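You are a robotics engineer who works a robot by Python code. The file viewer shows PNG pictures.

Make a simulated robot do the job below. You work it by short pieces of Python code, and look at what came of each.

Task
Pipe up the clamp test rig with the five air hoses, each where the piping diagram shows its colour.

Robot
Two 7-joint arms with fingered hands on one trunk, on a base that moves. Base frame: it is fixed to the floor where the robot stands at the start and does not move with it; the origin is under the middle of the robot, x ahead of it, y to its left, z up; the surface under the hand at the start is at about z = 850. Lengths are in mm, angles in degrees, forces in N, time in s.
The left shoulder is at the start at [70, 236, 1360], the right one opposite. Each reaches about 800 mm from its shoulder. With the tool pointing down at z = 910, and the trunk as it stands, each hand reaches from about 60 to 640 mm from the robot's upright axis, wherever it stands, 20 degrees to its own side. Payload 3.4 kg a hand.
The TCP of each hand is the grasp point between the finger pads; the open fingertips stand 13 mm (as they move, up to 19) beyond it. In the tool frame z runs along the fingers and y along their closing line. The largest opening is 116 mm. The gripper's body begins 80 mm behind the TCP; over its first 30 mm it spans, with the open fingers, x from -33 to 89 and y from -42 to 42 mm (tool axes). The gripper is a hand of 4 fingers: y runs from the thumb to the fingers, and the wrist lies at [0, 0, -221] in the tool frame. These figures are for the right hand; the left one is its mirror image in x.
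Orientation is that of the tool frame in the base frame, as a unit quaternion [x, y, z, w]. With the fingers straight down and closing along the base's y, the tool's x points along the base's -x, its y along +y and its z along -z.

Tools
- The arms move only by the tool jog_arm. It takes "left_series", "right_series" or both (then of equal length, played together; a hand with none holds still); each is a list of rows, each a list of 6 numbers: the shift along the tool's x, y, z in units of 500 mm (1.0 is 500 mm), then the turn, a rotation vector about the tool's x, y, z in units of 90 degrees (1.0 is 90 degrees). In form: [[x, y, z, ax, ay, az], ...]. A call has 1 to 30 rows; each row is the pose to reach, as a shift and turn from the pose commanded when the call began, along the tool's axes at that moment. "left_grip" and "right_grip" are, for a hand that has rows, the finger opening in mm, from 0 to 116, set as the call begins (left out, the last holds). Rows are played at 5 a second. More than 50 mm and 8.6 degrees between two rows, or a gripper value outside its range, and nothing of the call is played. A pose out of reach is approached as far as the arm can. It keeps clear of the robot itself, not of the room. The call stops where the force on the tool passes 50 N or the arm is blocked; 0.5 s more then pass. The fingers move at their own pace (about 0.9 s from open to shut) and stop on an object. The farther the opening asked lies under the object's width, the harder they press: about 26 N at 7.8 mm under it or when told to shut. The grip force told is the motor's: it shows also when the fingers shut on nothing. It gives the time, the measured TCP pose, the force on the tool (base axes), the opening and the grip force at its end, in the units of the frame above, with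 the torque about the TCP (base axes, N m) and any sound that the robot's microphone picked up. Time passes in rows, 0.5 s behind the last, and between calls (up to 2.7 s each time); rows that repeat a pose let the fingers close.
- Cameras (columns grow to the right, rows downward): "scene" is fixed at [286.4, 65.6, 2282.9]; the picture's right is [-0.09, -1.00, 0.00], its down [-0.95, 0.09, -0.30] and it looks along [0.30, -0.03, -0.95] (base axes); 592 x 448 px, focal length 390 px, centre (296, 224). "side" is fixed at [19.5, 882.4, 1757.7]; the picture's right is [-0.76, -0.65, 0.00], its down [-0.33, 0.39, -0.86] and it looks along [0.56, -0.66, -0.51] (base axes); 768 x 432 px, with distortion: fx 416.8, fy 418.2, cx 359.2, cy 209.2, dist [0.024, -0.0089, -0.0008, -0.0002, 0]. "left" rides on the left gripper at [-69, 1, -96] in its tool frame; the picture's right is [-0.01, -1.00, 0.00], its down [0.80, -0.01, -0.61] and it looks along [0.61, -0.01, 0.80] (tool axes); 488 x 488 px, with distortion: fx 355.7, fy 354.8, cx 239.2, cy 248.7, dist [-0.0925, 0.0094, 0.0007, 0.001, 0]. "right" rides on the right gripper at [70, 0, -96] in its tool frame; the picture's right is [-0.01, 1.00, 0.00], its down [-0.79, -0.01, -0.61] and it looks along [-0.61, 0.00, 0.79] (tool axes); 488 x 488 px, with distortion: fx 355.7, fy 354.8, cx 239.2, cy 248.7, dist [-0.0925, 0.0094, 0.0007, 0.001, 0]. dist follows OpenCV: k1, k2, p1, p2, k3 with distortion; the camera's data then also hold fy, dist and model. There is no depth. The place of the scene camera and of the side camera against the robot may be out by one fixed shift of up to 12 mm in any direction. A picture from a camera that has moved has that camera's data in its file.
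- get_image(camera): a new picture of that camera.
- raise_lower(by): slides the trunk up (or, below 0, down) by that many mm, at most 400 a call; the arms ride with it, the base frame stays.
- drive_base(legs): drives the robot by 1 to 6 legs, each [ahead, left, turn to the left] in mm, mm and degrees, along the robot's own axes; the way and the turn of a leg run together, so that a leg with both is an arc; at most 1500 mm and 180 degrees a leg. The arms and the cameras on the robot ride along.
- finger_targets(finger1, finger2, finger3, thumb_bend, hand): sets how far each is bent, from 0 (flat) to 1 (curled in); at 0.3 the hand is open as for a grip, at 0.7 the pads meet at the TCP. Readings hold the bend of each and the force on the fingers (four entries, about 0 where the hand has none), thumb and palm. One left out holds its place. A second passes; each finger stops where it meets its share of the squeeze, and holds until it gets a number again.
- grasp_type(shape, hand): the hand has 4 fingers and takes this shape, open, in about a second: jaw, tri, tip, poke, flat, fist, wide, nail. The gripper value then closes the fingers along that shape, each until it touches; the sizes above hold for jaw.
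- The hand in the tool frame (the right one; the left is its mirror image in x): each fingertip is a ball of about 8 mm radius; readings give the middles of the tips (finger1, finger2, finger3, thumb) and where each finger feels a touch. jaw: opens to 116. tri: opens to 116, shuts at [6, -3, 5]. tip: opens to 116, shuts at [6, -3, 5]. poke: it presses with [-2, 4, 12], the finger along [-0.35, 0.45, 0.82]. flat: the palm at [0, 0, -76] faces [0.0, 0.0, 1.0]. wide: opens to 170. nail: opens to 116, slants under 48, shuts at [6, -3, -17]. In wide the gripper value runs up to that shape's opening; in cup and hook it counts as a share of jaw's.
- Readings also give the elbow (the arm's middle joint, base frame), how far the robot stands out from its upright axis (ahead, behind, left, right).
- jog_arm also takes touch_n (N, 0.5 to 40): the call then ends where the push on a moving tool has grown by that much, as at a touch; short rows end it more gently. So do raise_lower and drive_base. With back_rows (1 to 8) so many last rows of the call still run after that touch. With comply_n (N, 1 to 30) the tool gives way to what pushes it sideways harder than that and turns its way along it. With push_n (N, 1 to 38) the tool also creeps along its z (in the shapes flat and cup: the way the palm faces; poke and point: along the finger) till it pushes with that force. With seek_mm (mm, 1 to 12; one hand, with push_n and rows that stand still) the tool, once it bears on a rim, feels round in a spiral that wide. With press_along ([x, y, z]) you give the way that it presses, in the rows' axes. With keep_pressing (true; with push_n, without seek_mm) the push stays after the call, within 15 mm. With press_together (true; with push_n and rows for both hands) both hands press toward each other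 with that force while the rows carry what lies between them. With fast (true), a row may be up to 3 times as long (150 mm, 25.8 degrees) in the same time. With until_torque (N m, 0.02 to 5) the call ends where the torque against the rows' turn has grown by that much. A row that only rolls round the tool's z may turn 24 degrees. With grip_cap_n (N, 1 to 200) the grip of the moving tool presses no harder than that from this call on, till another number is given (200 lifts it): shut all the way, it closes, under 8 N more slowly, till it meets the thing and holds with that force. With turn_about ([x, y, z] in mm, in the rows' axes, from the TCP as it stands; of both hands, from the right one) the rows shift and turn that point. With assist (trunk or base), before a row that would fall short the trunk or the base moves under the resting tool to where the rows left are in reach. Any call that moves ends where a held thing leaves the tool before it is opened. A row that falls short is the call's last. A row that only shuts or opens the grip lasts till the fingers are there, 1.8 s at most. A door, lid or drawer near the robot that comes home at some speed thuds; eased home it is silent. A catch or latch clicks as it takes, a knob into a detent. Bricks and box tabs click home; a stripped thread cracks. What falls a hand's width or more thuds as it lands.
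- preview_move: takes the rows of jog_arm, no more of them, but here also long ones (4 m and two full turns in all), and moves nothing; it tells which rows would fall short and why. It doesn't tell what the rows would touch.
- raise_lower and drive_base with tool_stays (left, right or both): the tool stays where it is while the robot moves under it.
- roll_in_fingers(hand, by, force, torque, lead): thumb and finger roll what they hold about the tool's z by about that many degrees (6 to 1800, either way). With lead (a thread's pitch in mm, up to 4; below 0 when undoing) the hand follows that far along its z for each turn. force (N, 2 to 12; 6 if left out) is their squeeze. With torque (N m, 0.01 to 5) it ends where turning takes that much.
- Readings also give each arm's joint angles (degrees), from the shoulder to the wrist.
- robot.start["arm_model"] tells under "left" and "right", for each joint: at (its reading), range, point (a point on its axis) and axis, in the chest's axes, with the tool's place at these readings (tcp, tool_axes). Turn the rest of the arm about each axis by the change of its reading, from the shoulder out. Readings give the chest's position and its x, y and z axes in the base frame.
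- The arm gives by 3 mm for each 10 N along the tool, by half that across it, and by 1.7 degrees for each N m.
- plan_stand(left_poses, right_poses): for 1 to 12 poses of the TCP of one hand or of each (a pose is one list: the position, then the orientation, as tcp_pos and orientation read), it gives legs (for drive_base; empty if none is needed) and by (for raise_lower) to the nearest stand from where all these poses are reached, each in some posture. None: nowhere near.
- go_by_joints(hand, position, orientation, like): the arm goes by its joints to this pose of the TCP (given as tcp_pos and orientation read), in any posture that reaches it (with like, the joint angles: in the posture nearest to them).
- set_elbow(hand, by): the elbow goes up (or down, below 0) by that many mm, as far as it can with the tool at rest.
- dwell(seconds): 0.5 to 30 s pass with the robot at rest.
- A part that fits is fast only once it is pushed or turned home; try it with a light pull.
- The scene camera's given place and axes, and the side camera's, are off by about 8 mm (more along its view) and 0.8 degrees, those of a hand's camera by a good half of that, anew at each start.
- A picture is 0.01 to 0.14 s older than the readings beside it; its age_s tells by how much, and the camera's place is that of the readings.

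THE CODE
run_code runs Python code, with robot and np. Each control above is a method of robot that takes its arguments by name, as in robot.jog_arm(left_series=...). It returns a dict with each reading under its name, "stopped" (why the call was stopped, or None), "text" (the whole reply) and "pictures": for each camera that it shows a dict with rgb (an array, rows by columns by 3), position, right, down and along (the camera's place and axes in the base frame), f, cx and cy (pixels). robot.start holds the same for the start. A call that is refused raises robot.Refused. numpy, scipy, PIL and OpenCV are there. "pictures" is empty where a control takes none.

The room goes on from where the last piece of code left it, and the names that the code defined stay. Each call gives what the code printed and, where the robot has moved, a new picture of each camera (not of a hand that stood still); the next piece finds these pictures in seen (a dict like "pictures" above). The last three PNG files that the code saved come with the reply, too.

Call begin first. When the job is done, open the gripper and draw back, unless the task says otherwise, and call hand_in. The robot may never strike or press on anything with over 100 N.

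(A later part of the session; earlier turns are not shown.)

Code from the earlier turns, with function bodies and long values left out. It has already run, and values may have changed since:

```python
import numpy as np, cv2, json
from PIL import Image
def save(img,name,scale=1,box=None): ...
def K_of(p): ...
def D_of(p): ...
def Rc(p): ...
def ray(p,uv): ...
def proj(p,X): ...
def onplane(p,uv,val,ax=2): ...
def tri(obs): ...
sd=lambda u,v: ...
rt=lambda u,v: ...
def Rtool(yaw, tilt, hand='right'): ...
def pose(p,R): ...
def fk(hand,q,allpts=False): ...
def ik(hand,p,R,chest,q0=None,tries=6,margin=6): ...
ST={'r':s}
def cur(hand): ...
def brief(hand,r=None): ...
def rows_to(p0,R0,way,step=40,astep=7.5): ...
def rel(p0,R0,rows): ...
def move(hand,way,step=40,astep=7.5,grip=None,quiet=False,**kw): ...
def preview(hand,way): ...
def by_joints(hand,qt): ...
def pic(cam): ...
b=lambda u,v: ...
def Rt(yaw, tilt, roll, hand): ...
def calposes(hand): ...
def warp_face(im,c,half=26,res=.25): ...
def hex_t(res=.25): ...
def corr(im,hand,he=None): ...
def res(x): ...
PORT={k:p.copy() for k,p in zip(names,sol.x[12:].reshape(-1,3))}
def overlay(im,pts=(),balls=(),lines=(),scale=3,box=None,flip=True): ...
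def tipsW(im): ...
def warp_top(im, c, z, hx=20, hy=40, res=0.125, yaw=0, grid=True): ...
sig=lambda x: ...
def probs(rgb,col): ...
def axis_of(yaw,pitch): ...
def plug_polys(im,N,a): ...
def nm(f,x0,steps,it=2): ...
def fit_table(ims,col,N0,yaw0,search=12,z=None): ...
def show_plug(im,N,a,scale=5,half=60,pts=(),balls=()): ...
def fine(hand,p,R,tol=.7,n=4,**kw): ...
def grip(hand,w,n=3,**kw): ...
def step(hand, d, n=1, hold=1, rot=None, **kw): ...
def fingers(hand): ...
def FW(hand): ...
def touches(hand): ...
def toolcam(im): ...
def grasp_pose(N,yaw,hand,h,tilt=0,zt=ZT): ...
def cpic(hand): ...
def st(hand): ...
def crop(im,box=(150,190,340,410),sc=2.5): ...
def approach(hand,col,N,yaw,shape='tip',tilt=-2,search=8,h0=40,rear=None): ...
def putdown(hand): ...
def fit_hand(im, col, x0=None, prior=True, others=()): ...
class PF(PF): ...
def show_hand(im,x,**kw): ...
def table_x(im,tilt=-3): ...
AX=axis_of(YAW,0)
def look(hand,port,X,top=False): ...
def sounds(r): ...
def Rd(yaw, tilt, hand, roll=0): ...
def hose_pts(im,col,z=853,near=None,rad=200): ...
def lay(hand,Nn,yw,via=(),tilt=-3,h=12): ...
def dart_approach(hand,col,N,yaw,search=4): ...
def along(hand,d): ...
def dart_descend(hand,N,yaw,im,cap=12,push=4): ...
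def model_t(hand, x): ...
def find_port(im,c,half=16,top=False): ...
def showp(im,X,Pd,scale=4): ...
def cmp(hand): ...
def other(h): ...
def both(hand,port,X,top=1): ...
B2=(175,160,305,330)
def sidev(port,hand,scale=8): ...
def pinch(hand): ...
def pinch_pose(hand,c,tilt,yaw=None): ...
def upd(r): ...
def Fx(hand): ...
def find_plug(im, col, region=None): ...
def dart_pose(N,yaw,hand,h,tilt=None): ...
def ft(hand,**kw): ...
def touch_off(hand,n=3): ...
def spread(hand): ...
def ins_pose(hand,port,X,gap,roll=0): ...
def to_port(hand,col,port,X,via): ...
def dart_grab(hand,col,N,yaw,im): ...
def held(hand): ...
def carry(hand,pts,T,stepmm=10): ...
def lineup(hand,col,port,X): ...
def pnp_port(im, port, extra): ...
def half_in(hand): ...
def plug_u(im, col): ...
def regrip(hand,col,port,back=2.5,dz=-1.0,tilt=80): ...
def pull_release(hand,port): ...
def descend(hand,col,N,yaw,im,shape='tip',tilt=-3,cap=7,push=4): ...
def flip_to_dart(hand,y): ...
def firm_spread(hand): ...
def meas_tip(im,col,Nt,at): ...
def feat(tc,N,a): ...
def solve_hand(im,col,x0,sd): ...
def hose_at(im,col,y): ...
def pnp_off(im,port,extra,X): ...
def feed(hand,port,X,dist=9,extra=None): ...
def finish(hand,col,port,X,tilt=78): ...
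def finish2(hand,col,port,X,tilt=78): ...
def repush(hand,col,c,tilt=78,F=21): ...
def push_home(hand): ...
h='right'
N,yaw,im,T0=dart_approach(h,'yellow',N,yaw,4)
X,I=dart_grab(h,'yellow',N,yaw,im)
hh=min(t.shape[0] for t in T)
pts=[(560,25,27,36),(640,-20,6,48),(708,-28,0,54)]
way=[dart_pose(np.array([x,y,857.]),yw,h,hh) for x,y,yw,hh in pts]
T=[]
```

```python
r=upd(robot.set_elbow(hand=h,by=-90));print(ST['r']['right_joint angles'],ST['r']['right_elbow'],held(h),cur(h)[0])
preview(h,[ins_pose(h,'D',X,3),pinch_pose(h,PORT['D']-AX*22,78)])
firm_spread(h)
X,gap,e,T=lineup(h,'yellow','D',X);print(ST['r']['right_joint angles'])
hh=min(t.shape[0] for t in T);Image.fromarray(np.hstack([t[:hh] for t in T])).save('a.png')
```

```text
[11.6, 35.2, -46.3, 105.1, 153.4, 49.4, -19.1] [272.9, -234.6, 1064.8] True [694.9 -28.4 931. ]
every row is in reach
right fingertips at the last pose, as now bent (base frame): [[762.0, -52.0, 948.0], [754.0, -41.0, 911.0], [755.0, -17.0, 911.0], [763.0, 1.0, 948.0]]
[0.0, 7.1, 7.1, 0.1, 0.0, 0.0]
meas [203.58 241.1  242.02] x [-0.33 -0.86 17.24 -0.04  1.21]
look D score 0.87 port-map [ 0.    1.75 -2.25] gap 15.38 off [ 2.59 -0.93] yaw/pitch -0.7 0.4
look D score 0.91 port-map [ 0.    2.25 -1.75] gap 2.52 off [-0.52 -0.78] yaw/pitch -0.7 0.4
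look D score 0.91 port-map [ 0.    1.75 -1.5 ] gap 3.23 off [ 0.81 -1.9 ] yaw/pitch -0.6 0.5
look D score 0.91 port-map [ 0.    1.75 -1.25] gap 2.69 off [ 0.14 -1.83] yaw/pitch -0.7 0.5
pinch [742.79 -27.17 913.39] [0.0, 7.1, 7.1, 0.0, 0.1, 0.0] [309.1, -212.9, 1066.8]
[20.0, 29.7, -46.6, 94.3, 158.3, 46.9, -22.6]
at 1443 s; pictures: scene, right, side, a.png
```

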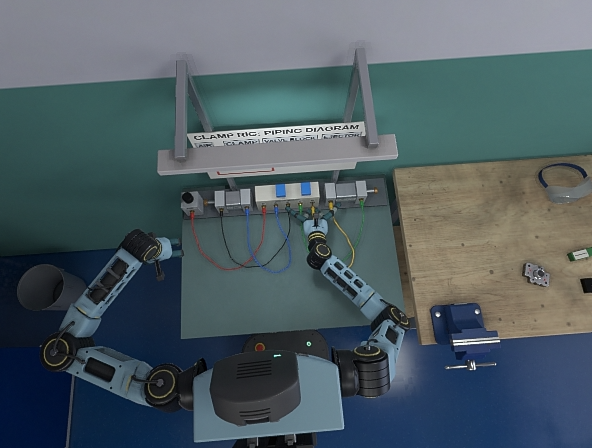

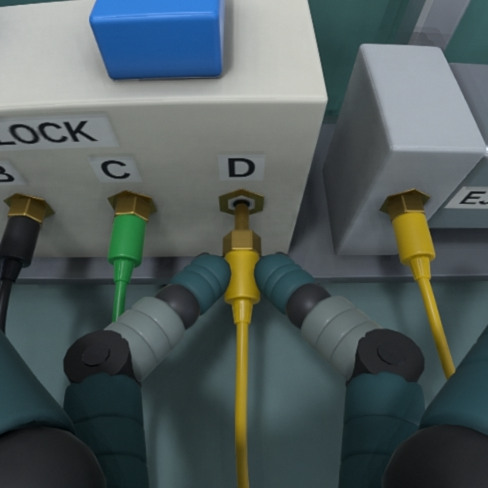

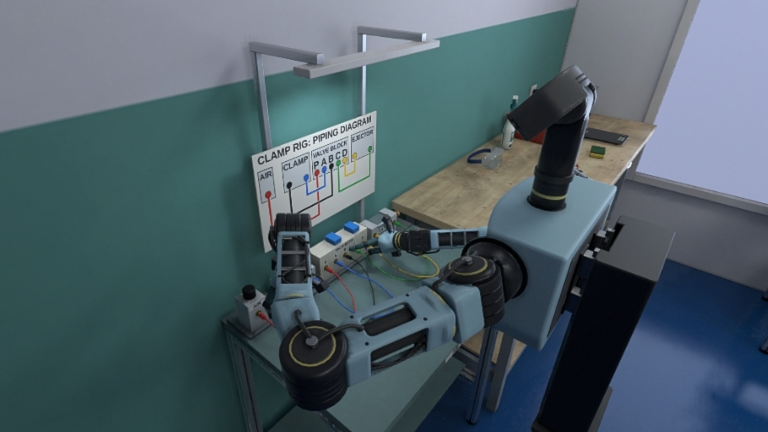

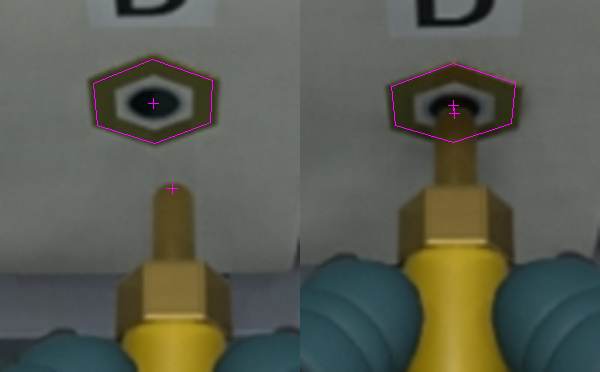

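```python
g=feed(h,'D',X,8.5,extra=None);print(g,ST['r']['right_finger forces'])
if g<-3:
    x0=cur(h)[0][0];half_in(h);dep=(pinch(h)+AX*(X[2]+14)-PORT['D'])@AX;print('went',cur(h)[0][0]-x0,'tip depth',dep)
    Image.fromarray(crop(cpic(h),B2,2.5)).save('c.png')
    if dep>7.5: finish2(h,'yellow','D',X,78)
print(ST['r']['right_joint angles'])
```

```text
right t 1445.5 p [753.9, -27.3, 931.6] F [-0.9, -0.2, -0.8] T [0.01, 0.01, 0.03] w 168.0 g 7.4 stop stopped in row 11 (right hand): the force on the tool changed by as much as was asked; the commanded pose now lies on the row's line, as far along as the tool got {}
look D score 0.94 port-map [ 0.    1.25 -1.5 ] gap -4.12 off [-0.44 -0.91] yaw/pitch -0.7 0.5
-4.119944320836272 [0.1, 7.6, 7.6, 0.0, 0.0, 0.1]
  half [754.4 -25.2 933.2] [-4.0, -0.1, -0.8] False
  half [757.4 -26.2 933.7] [-3.3, 0.2, -0.4] False
  half [759.3 -26.2 933.7] [-5.8, 0.9, 0.0] False
went 5.399999999999977 tip depth 10.671690298978113
dy 0.14913458221174494 pinch [754.61 -26.5  914.21] [749.89 -26.93 912.46]
above axis -0.4116666666666635 [0.1, -0.2, -0.5] [0.0, 24.4, 24.1, 0.0, 0.0, 0.0]
  push [751.4, -28.1, 933.0] [-3.5, 1.2, -1.3] [0.0, 24.7, 24.8, 0.1] None None
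  push [751.4, -26.8, 933.1] [-8.3, 0.4, 1.2] [0.0, 26.5, 26.2, 0.0] None None
  push [753.7, -27.3, 932.6] [-12.7, -0.9, 0.3] [0.0, 28.1, 27.4, 0.1] None None
  push [756.7, -26.3, 932.7] [-10.2, -1.0, 1.2] [0.0, 28.6, 27.6, 0.0] snap None
  push [757.2, -26.4, 932.7] [-13.8, -0.7, 2.4] [0.1, 29.8, 28.1, 0.0] None None
  push [758.9, -26.9, 932.3] [-19.7, -1.4, 2.3] [0.1, 30.7, 29.0, 0.0] None None
  push [759.1, -27.1, 932.4] [-24.5, -0.1, 0.8] [0.0, 30.8, 29.8, 0.0] None None
  pull test 0.2 -> 6.2 moved -1.9 None
right t 1475.1 p [728.1, -28.3, 962.3] F [-0.1, -0.2, 0.8] T [0.0, -0.01, 0.01] w 50.0 g 0.1 stop None {}
[10.3, 29.0, -42.1, 98.9, 133.1, 42.1, -9.1]
at 1475 s; pictures: scene, right, side, b.png, c.png, a.png
```

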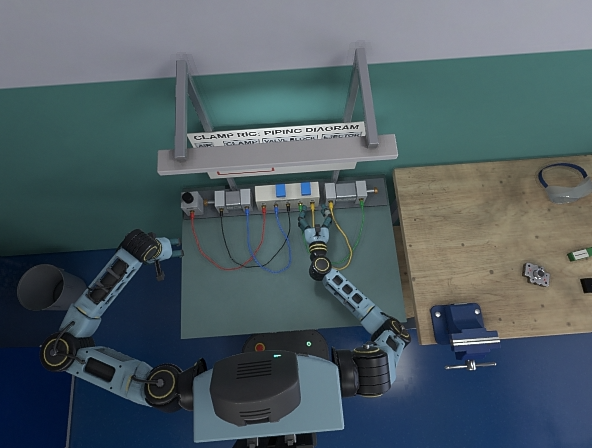

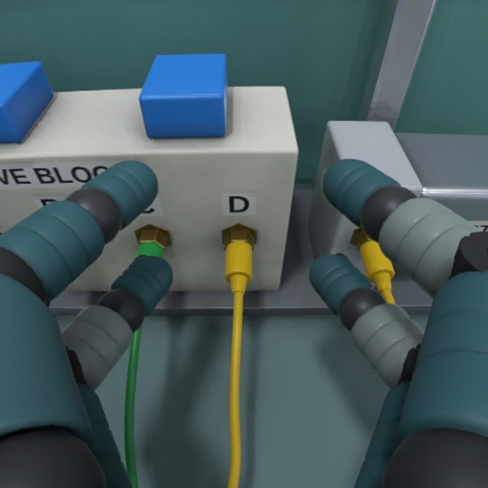

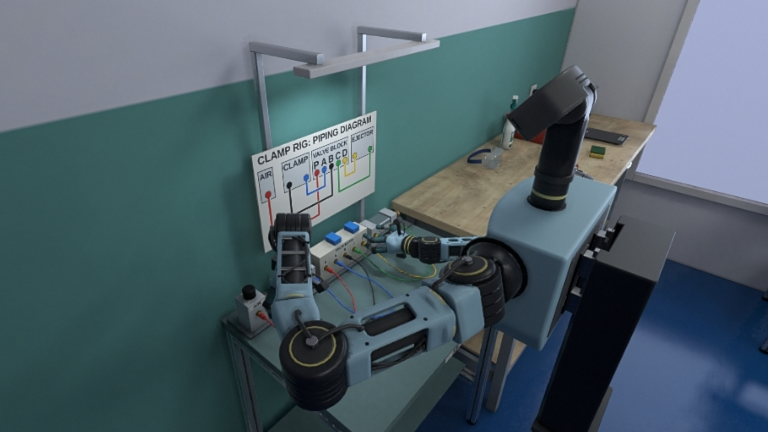

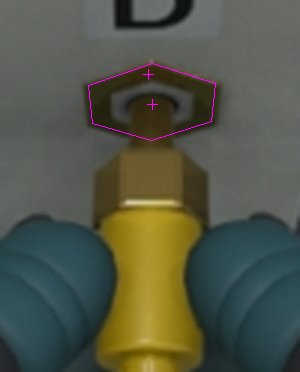

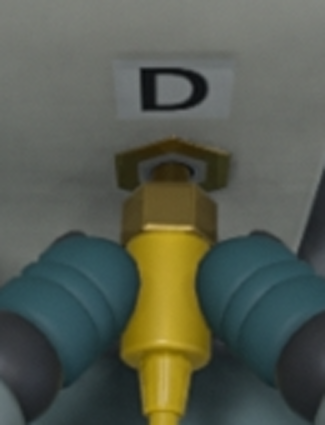

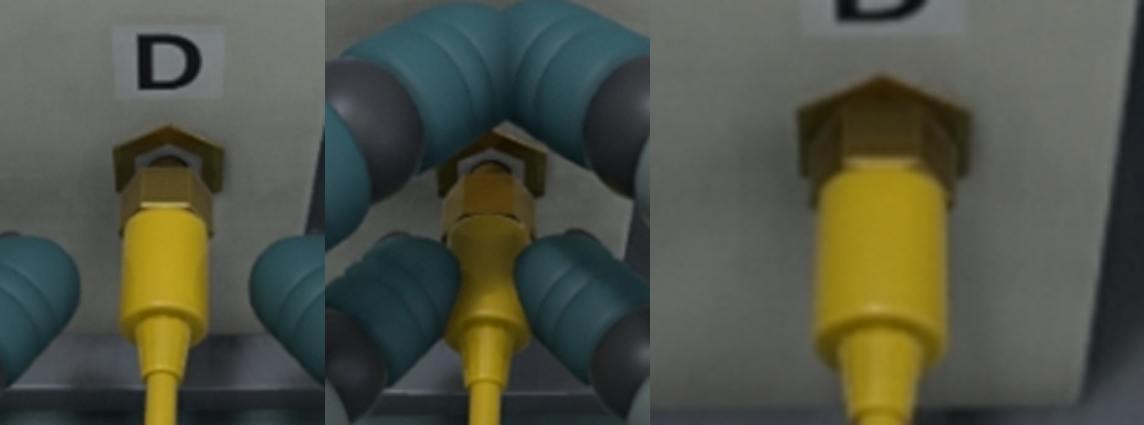

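```python
p,R=cur(h)
move(h,[([712,-28,978],R)],grip=116,quiet=True)
tiles={}
def tile(im,k):
    c=proj(im,PORT[k])[0].astype(int);I=overlay(im,scale=4,box=(c[0]-30,c[1]-25,c[0]+30,c[1]+45)).copy()
    cv2.putText(I,k,(4,20),cv2.FONT_HERSHEY_SIMPLEX,.7,(255,0,255),2);return I
for y,ks in [(-5,['C','D']),(-95,['EL']),(85,['A','B'])]:
    r=move(h,[([712,y,978],R)],step=20,quiet=True);print(r['stopped'],cur(h)[0],ST['r']['right_elbow']);im=cpic(h)
    for k in ks: tiles[k]=tile(im,k)
r=move(h,[([670,-60,1010],Rd(0,60,h))],step=25);print(ST['r']['right_elbow'])
hl='left';grip(hl,116)
for y,ks in [(410,['AIR']),(310,['CL']),(190,['CR','P'])]:
    r=move(hl,[([700,y,985],Rtool(0,18,hl))],step=25,quiet=True);print(r['stopped'],cur(hl)[0],ST['r']['left_elbow']);im=cpic(hl)
    for k in ks:
        c=proj(im,PORT[k])[0].astype(int);I=overlay(im,scale=4,box=(c[0]-30,c[1]-45,c[0]+30,c[1]+25))[::-1,::-1].copy()
        cv2.putText(I,k,(4,20),cv2.FONT_HERSHEY_SIMPLEX,.7,(255,0,255),2);tiles[k]=I
Image.fromarray(np.vstack([np.hstack([tiles[k] for k in ['AIR','CL','CR','P']]+[np.zeros_like(tiles['P'])]),np.hstack([tiles[k] for k in ['A','B','C','D','EL']])])).save('a.png')
```

```text
None [710.5  -4.  978. ] [268.3, -205.8, 1048.7]
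None [711.4 -98.7 977.3] [247.2, -266.1, 1077.8]
None [712.1  88.3 978.4] [288.4, -137.2, 1032.3]
right t 1482.9 p [675.9, -35.7, 1003.0] F [-0.2, 1.0, 0.1] T [0.01, 0.02, -0.01] w 115.5 g 0.0 stop None {}
   err [ 5.9 24.3 -7. ] 3.2 q [-0.2, 26.0, -26.9, 120.9, 164.0, 56.3, -46.4]
[231.4, -204.5, 1042.4]
None [698.9 412.1 986.1] [377.3, 582.0, 1222.3]
None [699.6 306.9 984.2] [418.7, 531.1, 1214.4]
None [699.8 190.1 985.1] [461.1, 440.7, 1204.6]
at 1491 s; pictures: scene, right, left, side, a.png
```

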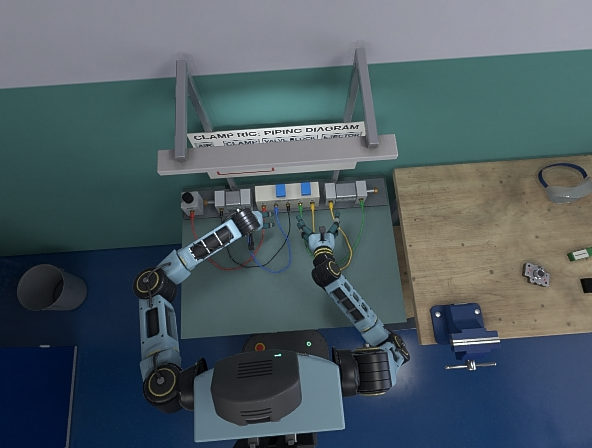

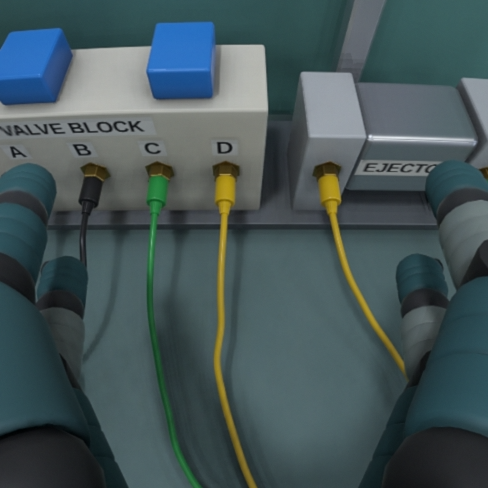

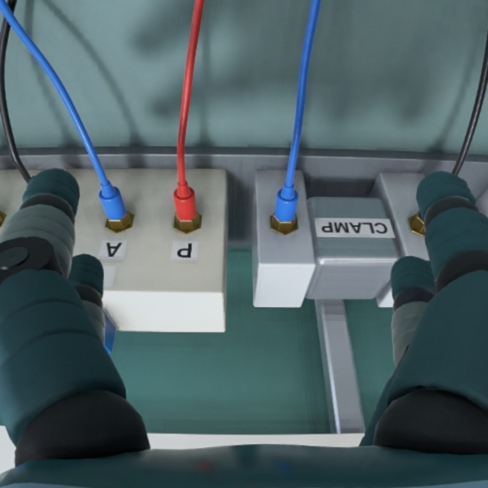

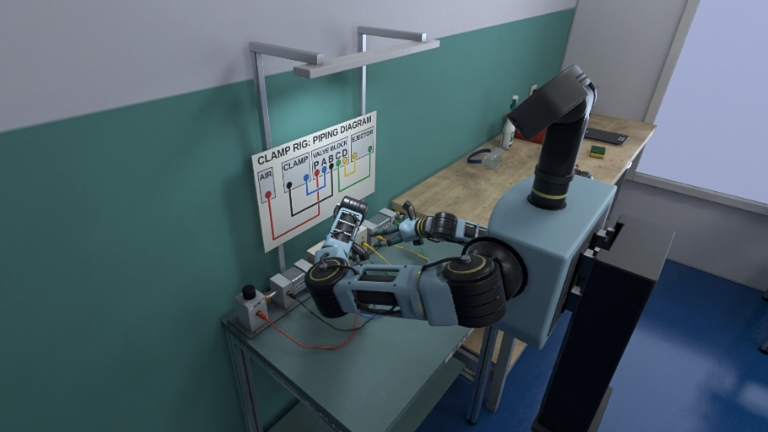

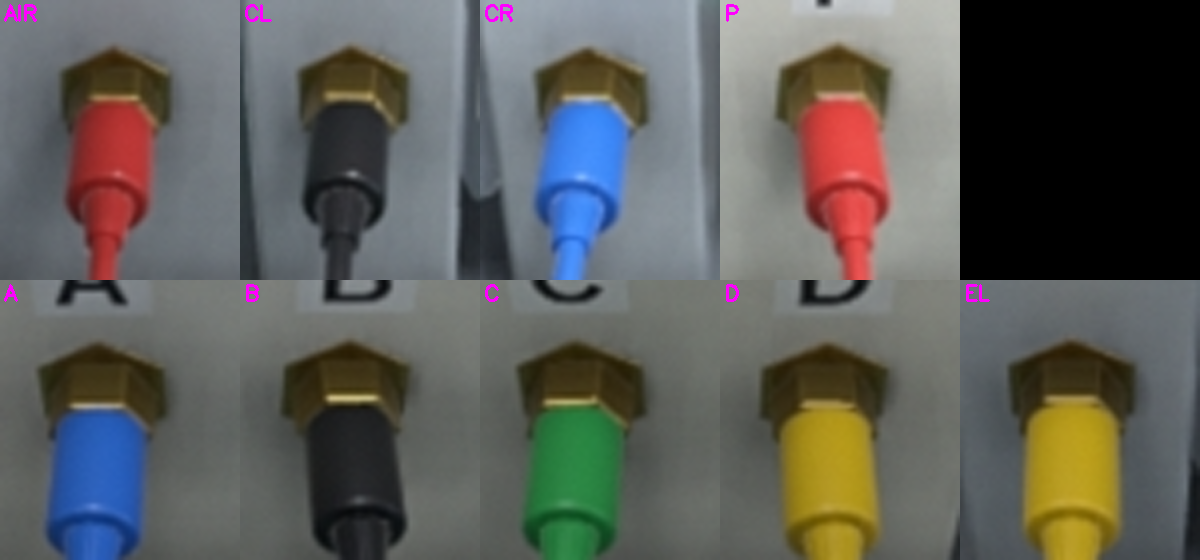

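```python
move(hl,[([650,260,1040],Rtool(0,12,hl)),([590,430,1080],Rtool(10,8,hl))],step=30)
r=upd(robot.raise_lower(by=90));print(r['stopped'])
r=upd(robot.drive_base(legs=[[-200,0,0]]));print(r['stopped'],ST['r']['robot x, y, heading'],cur('left')[0],cur('right')[0],ST['r']['left_width'],ST['r']['right_width'])
sd_=pic('side');save(sd_,'a.png',6,(240,100,400,260))
sc=pic('scene');save(sc,'b.png',4,(170,175,410,345))
```

```text
left t 1493.7 p [588.4, 431.2, 1080.3] F [0.2, -0.4, -0.3] T [0.01, -0.02, 0.0] w 116.3 g 0.0 stop None {}
   err [-1.6  1.2  0.3] 0.3 q [69.2, 68.6, -64.9, 116.3, 79.4, -93.8, -34.8]
None
None [-65.8, 142.2, 0.3] [ 384.6  432.1 1171.2] [ 472.4  -33.  1093. ] 116.3 115.5
at 1498 s; pictures: scene, right, left, side, a.png, b.png
```

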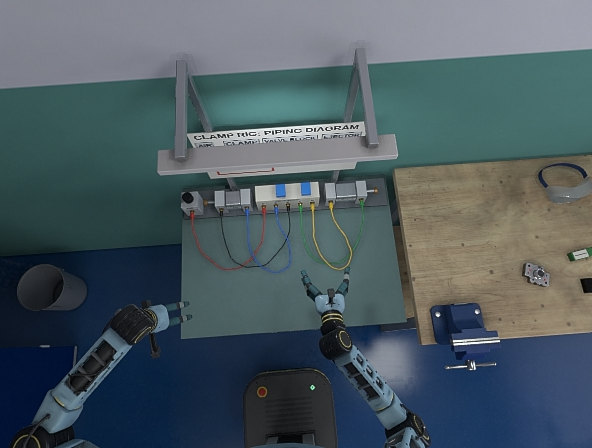

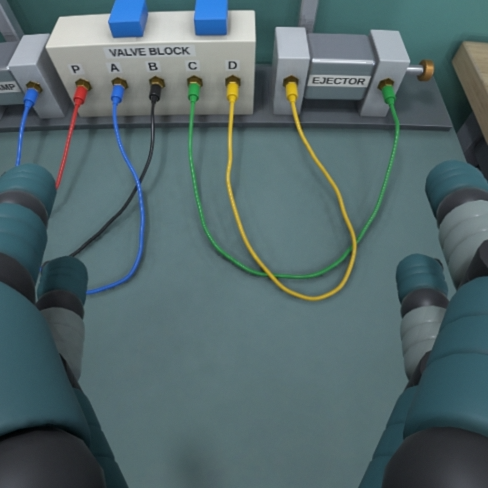

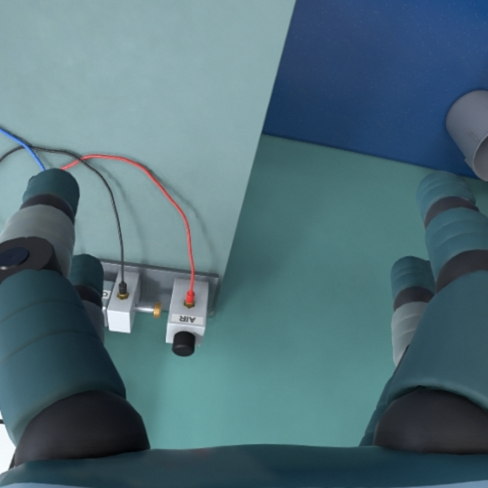

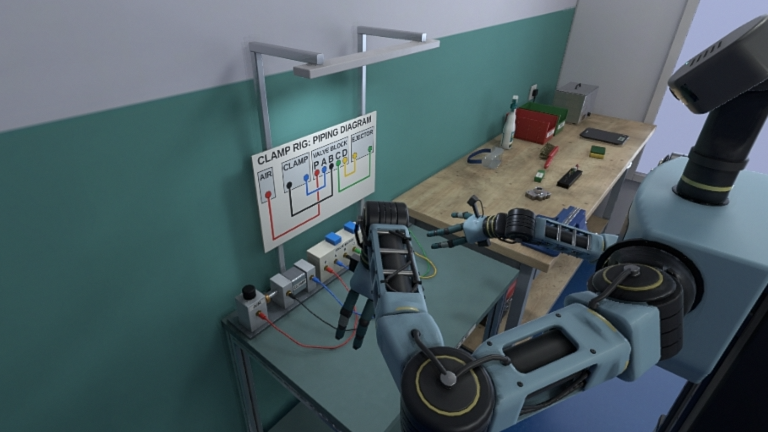

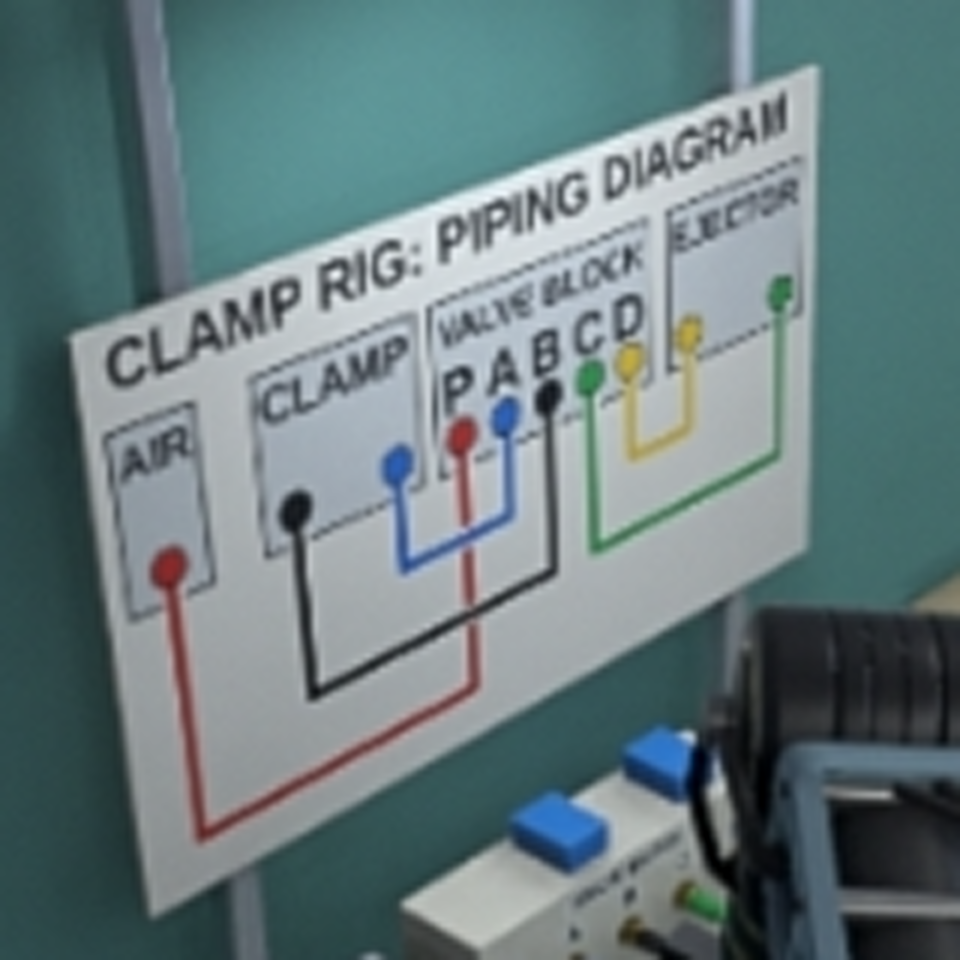

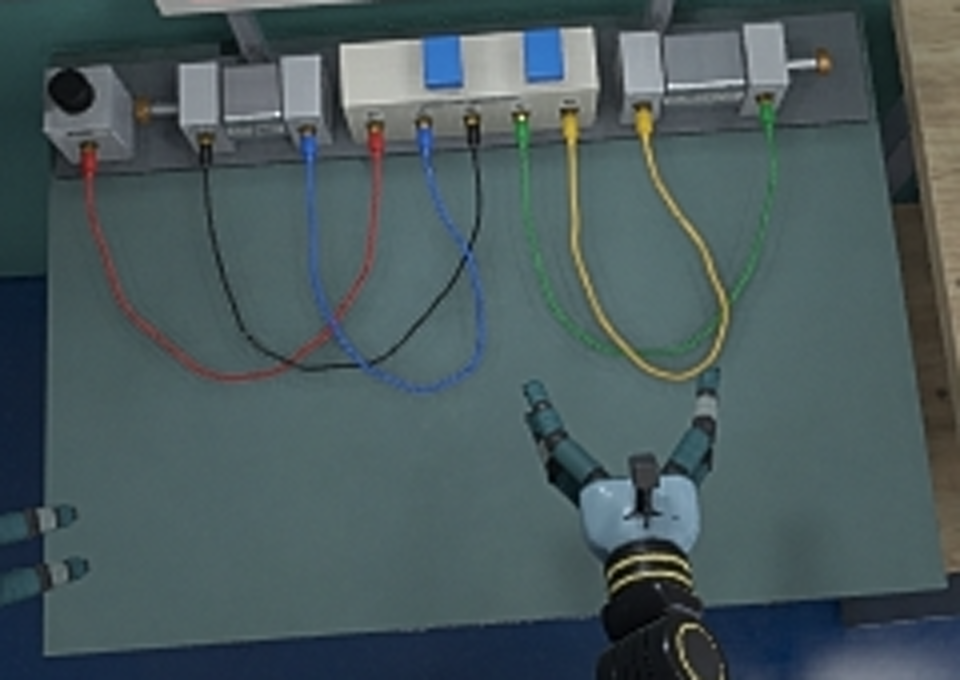

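Request:
hand_in()

```text
Handed in.
```

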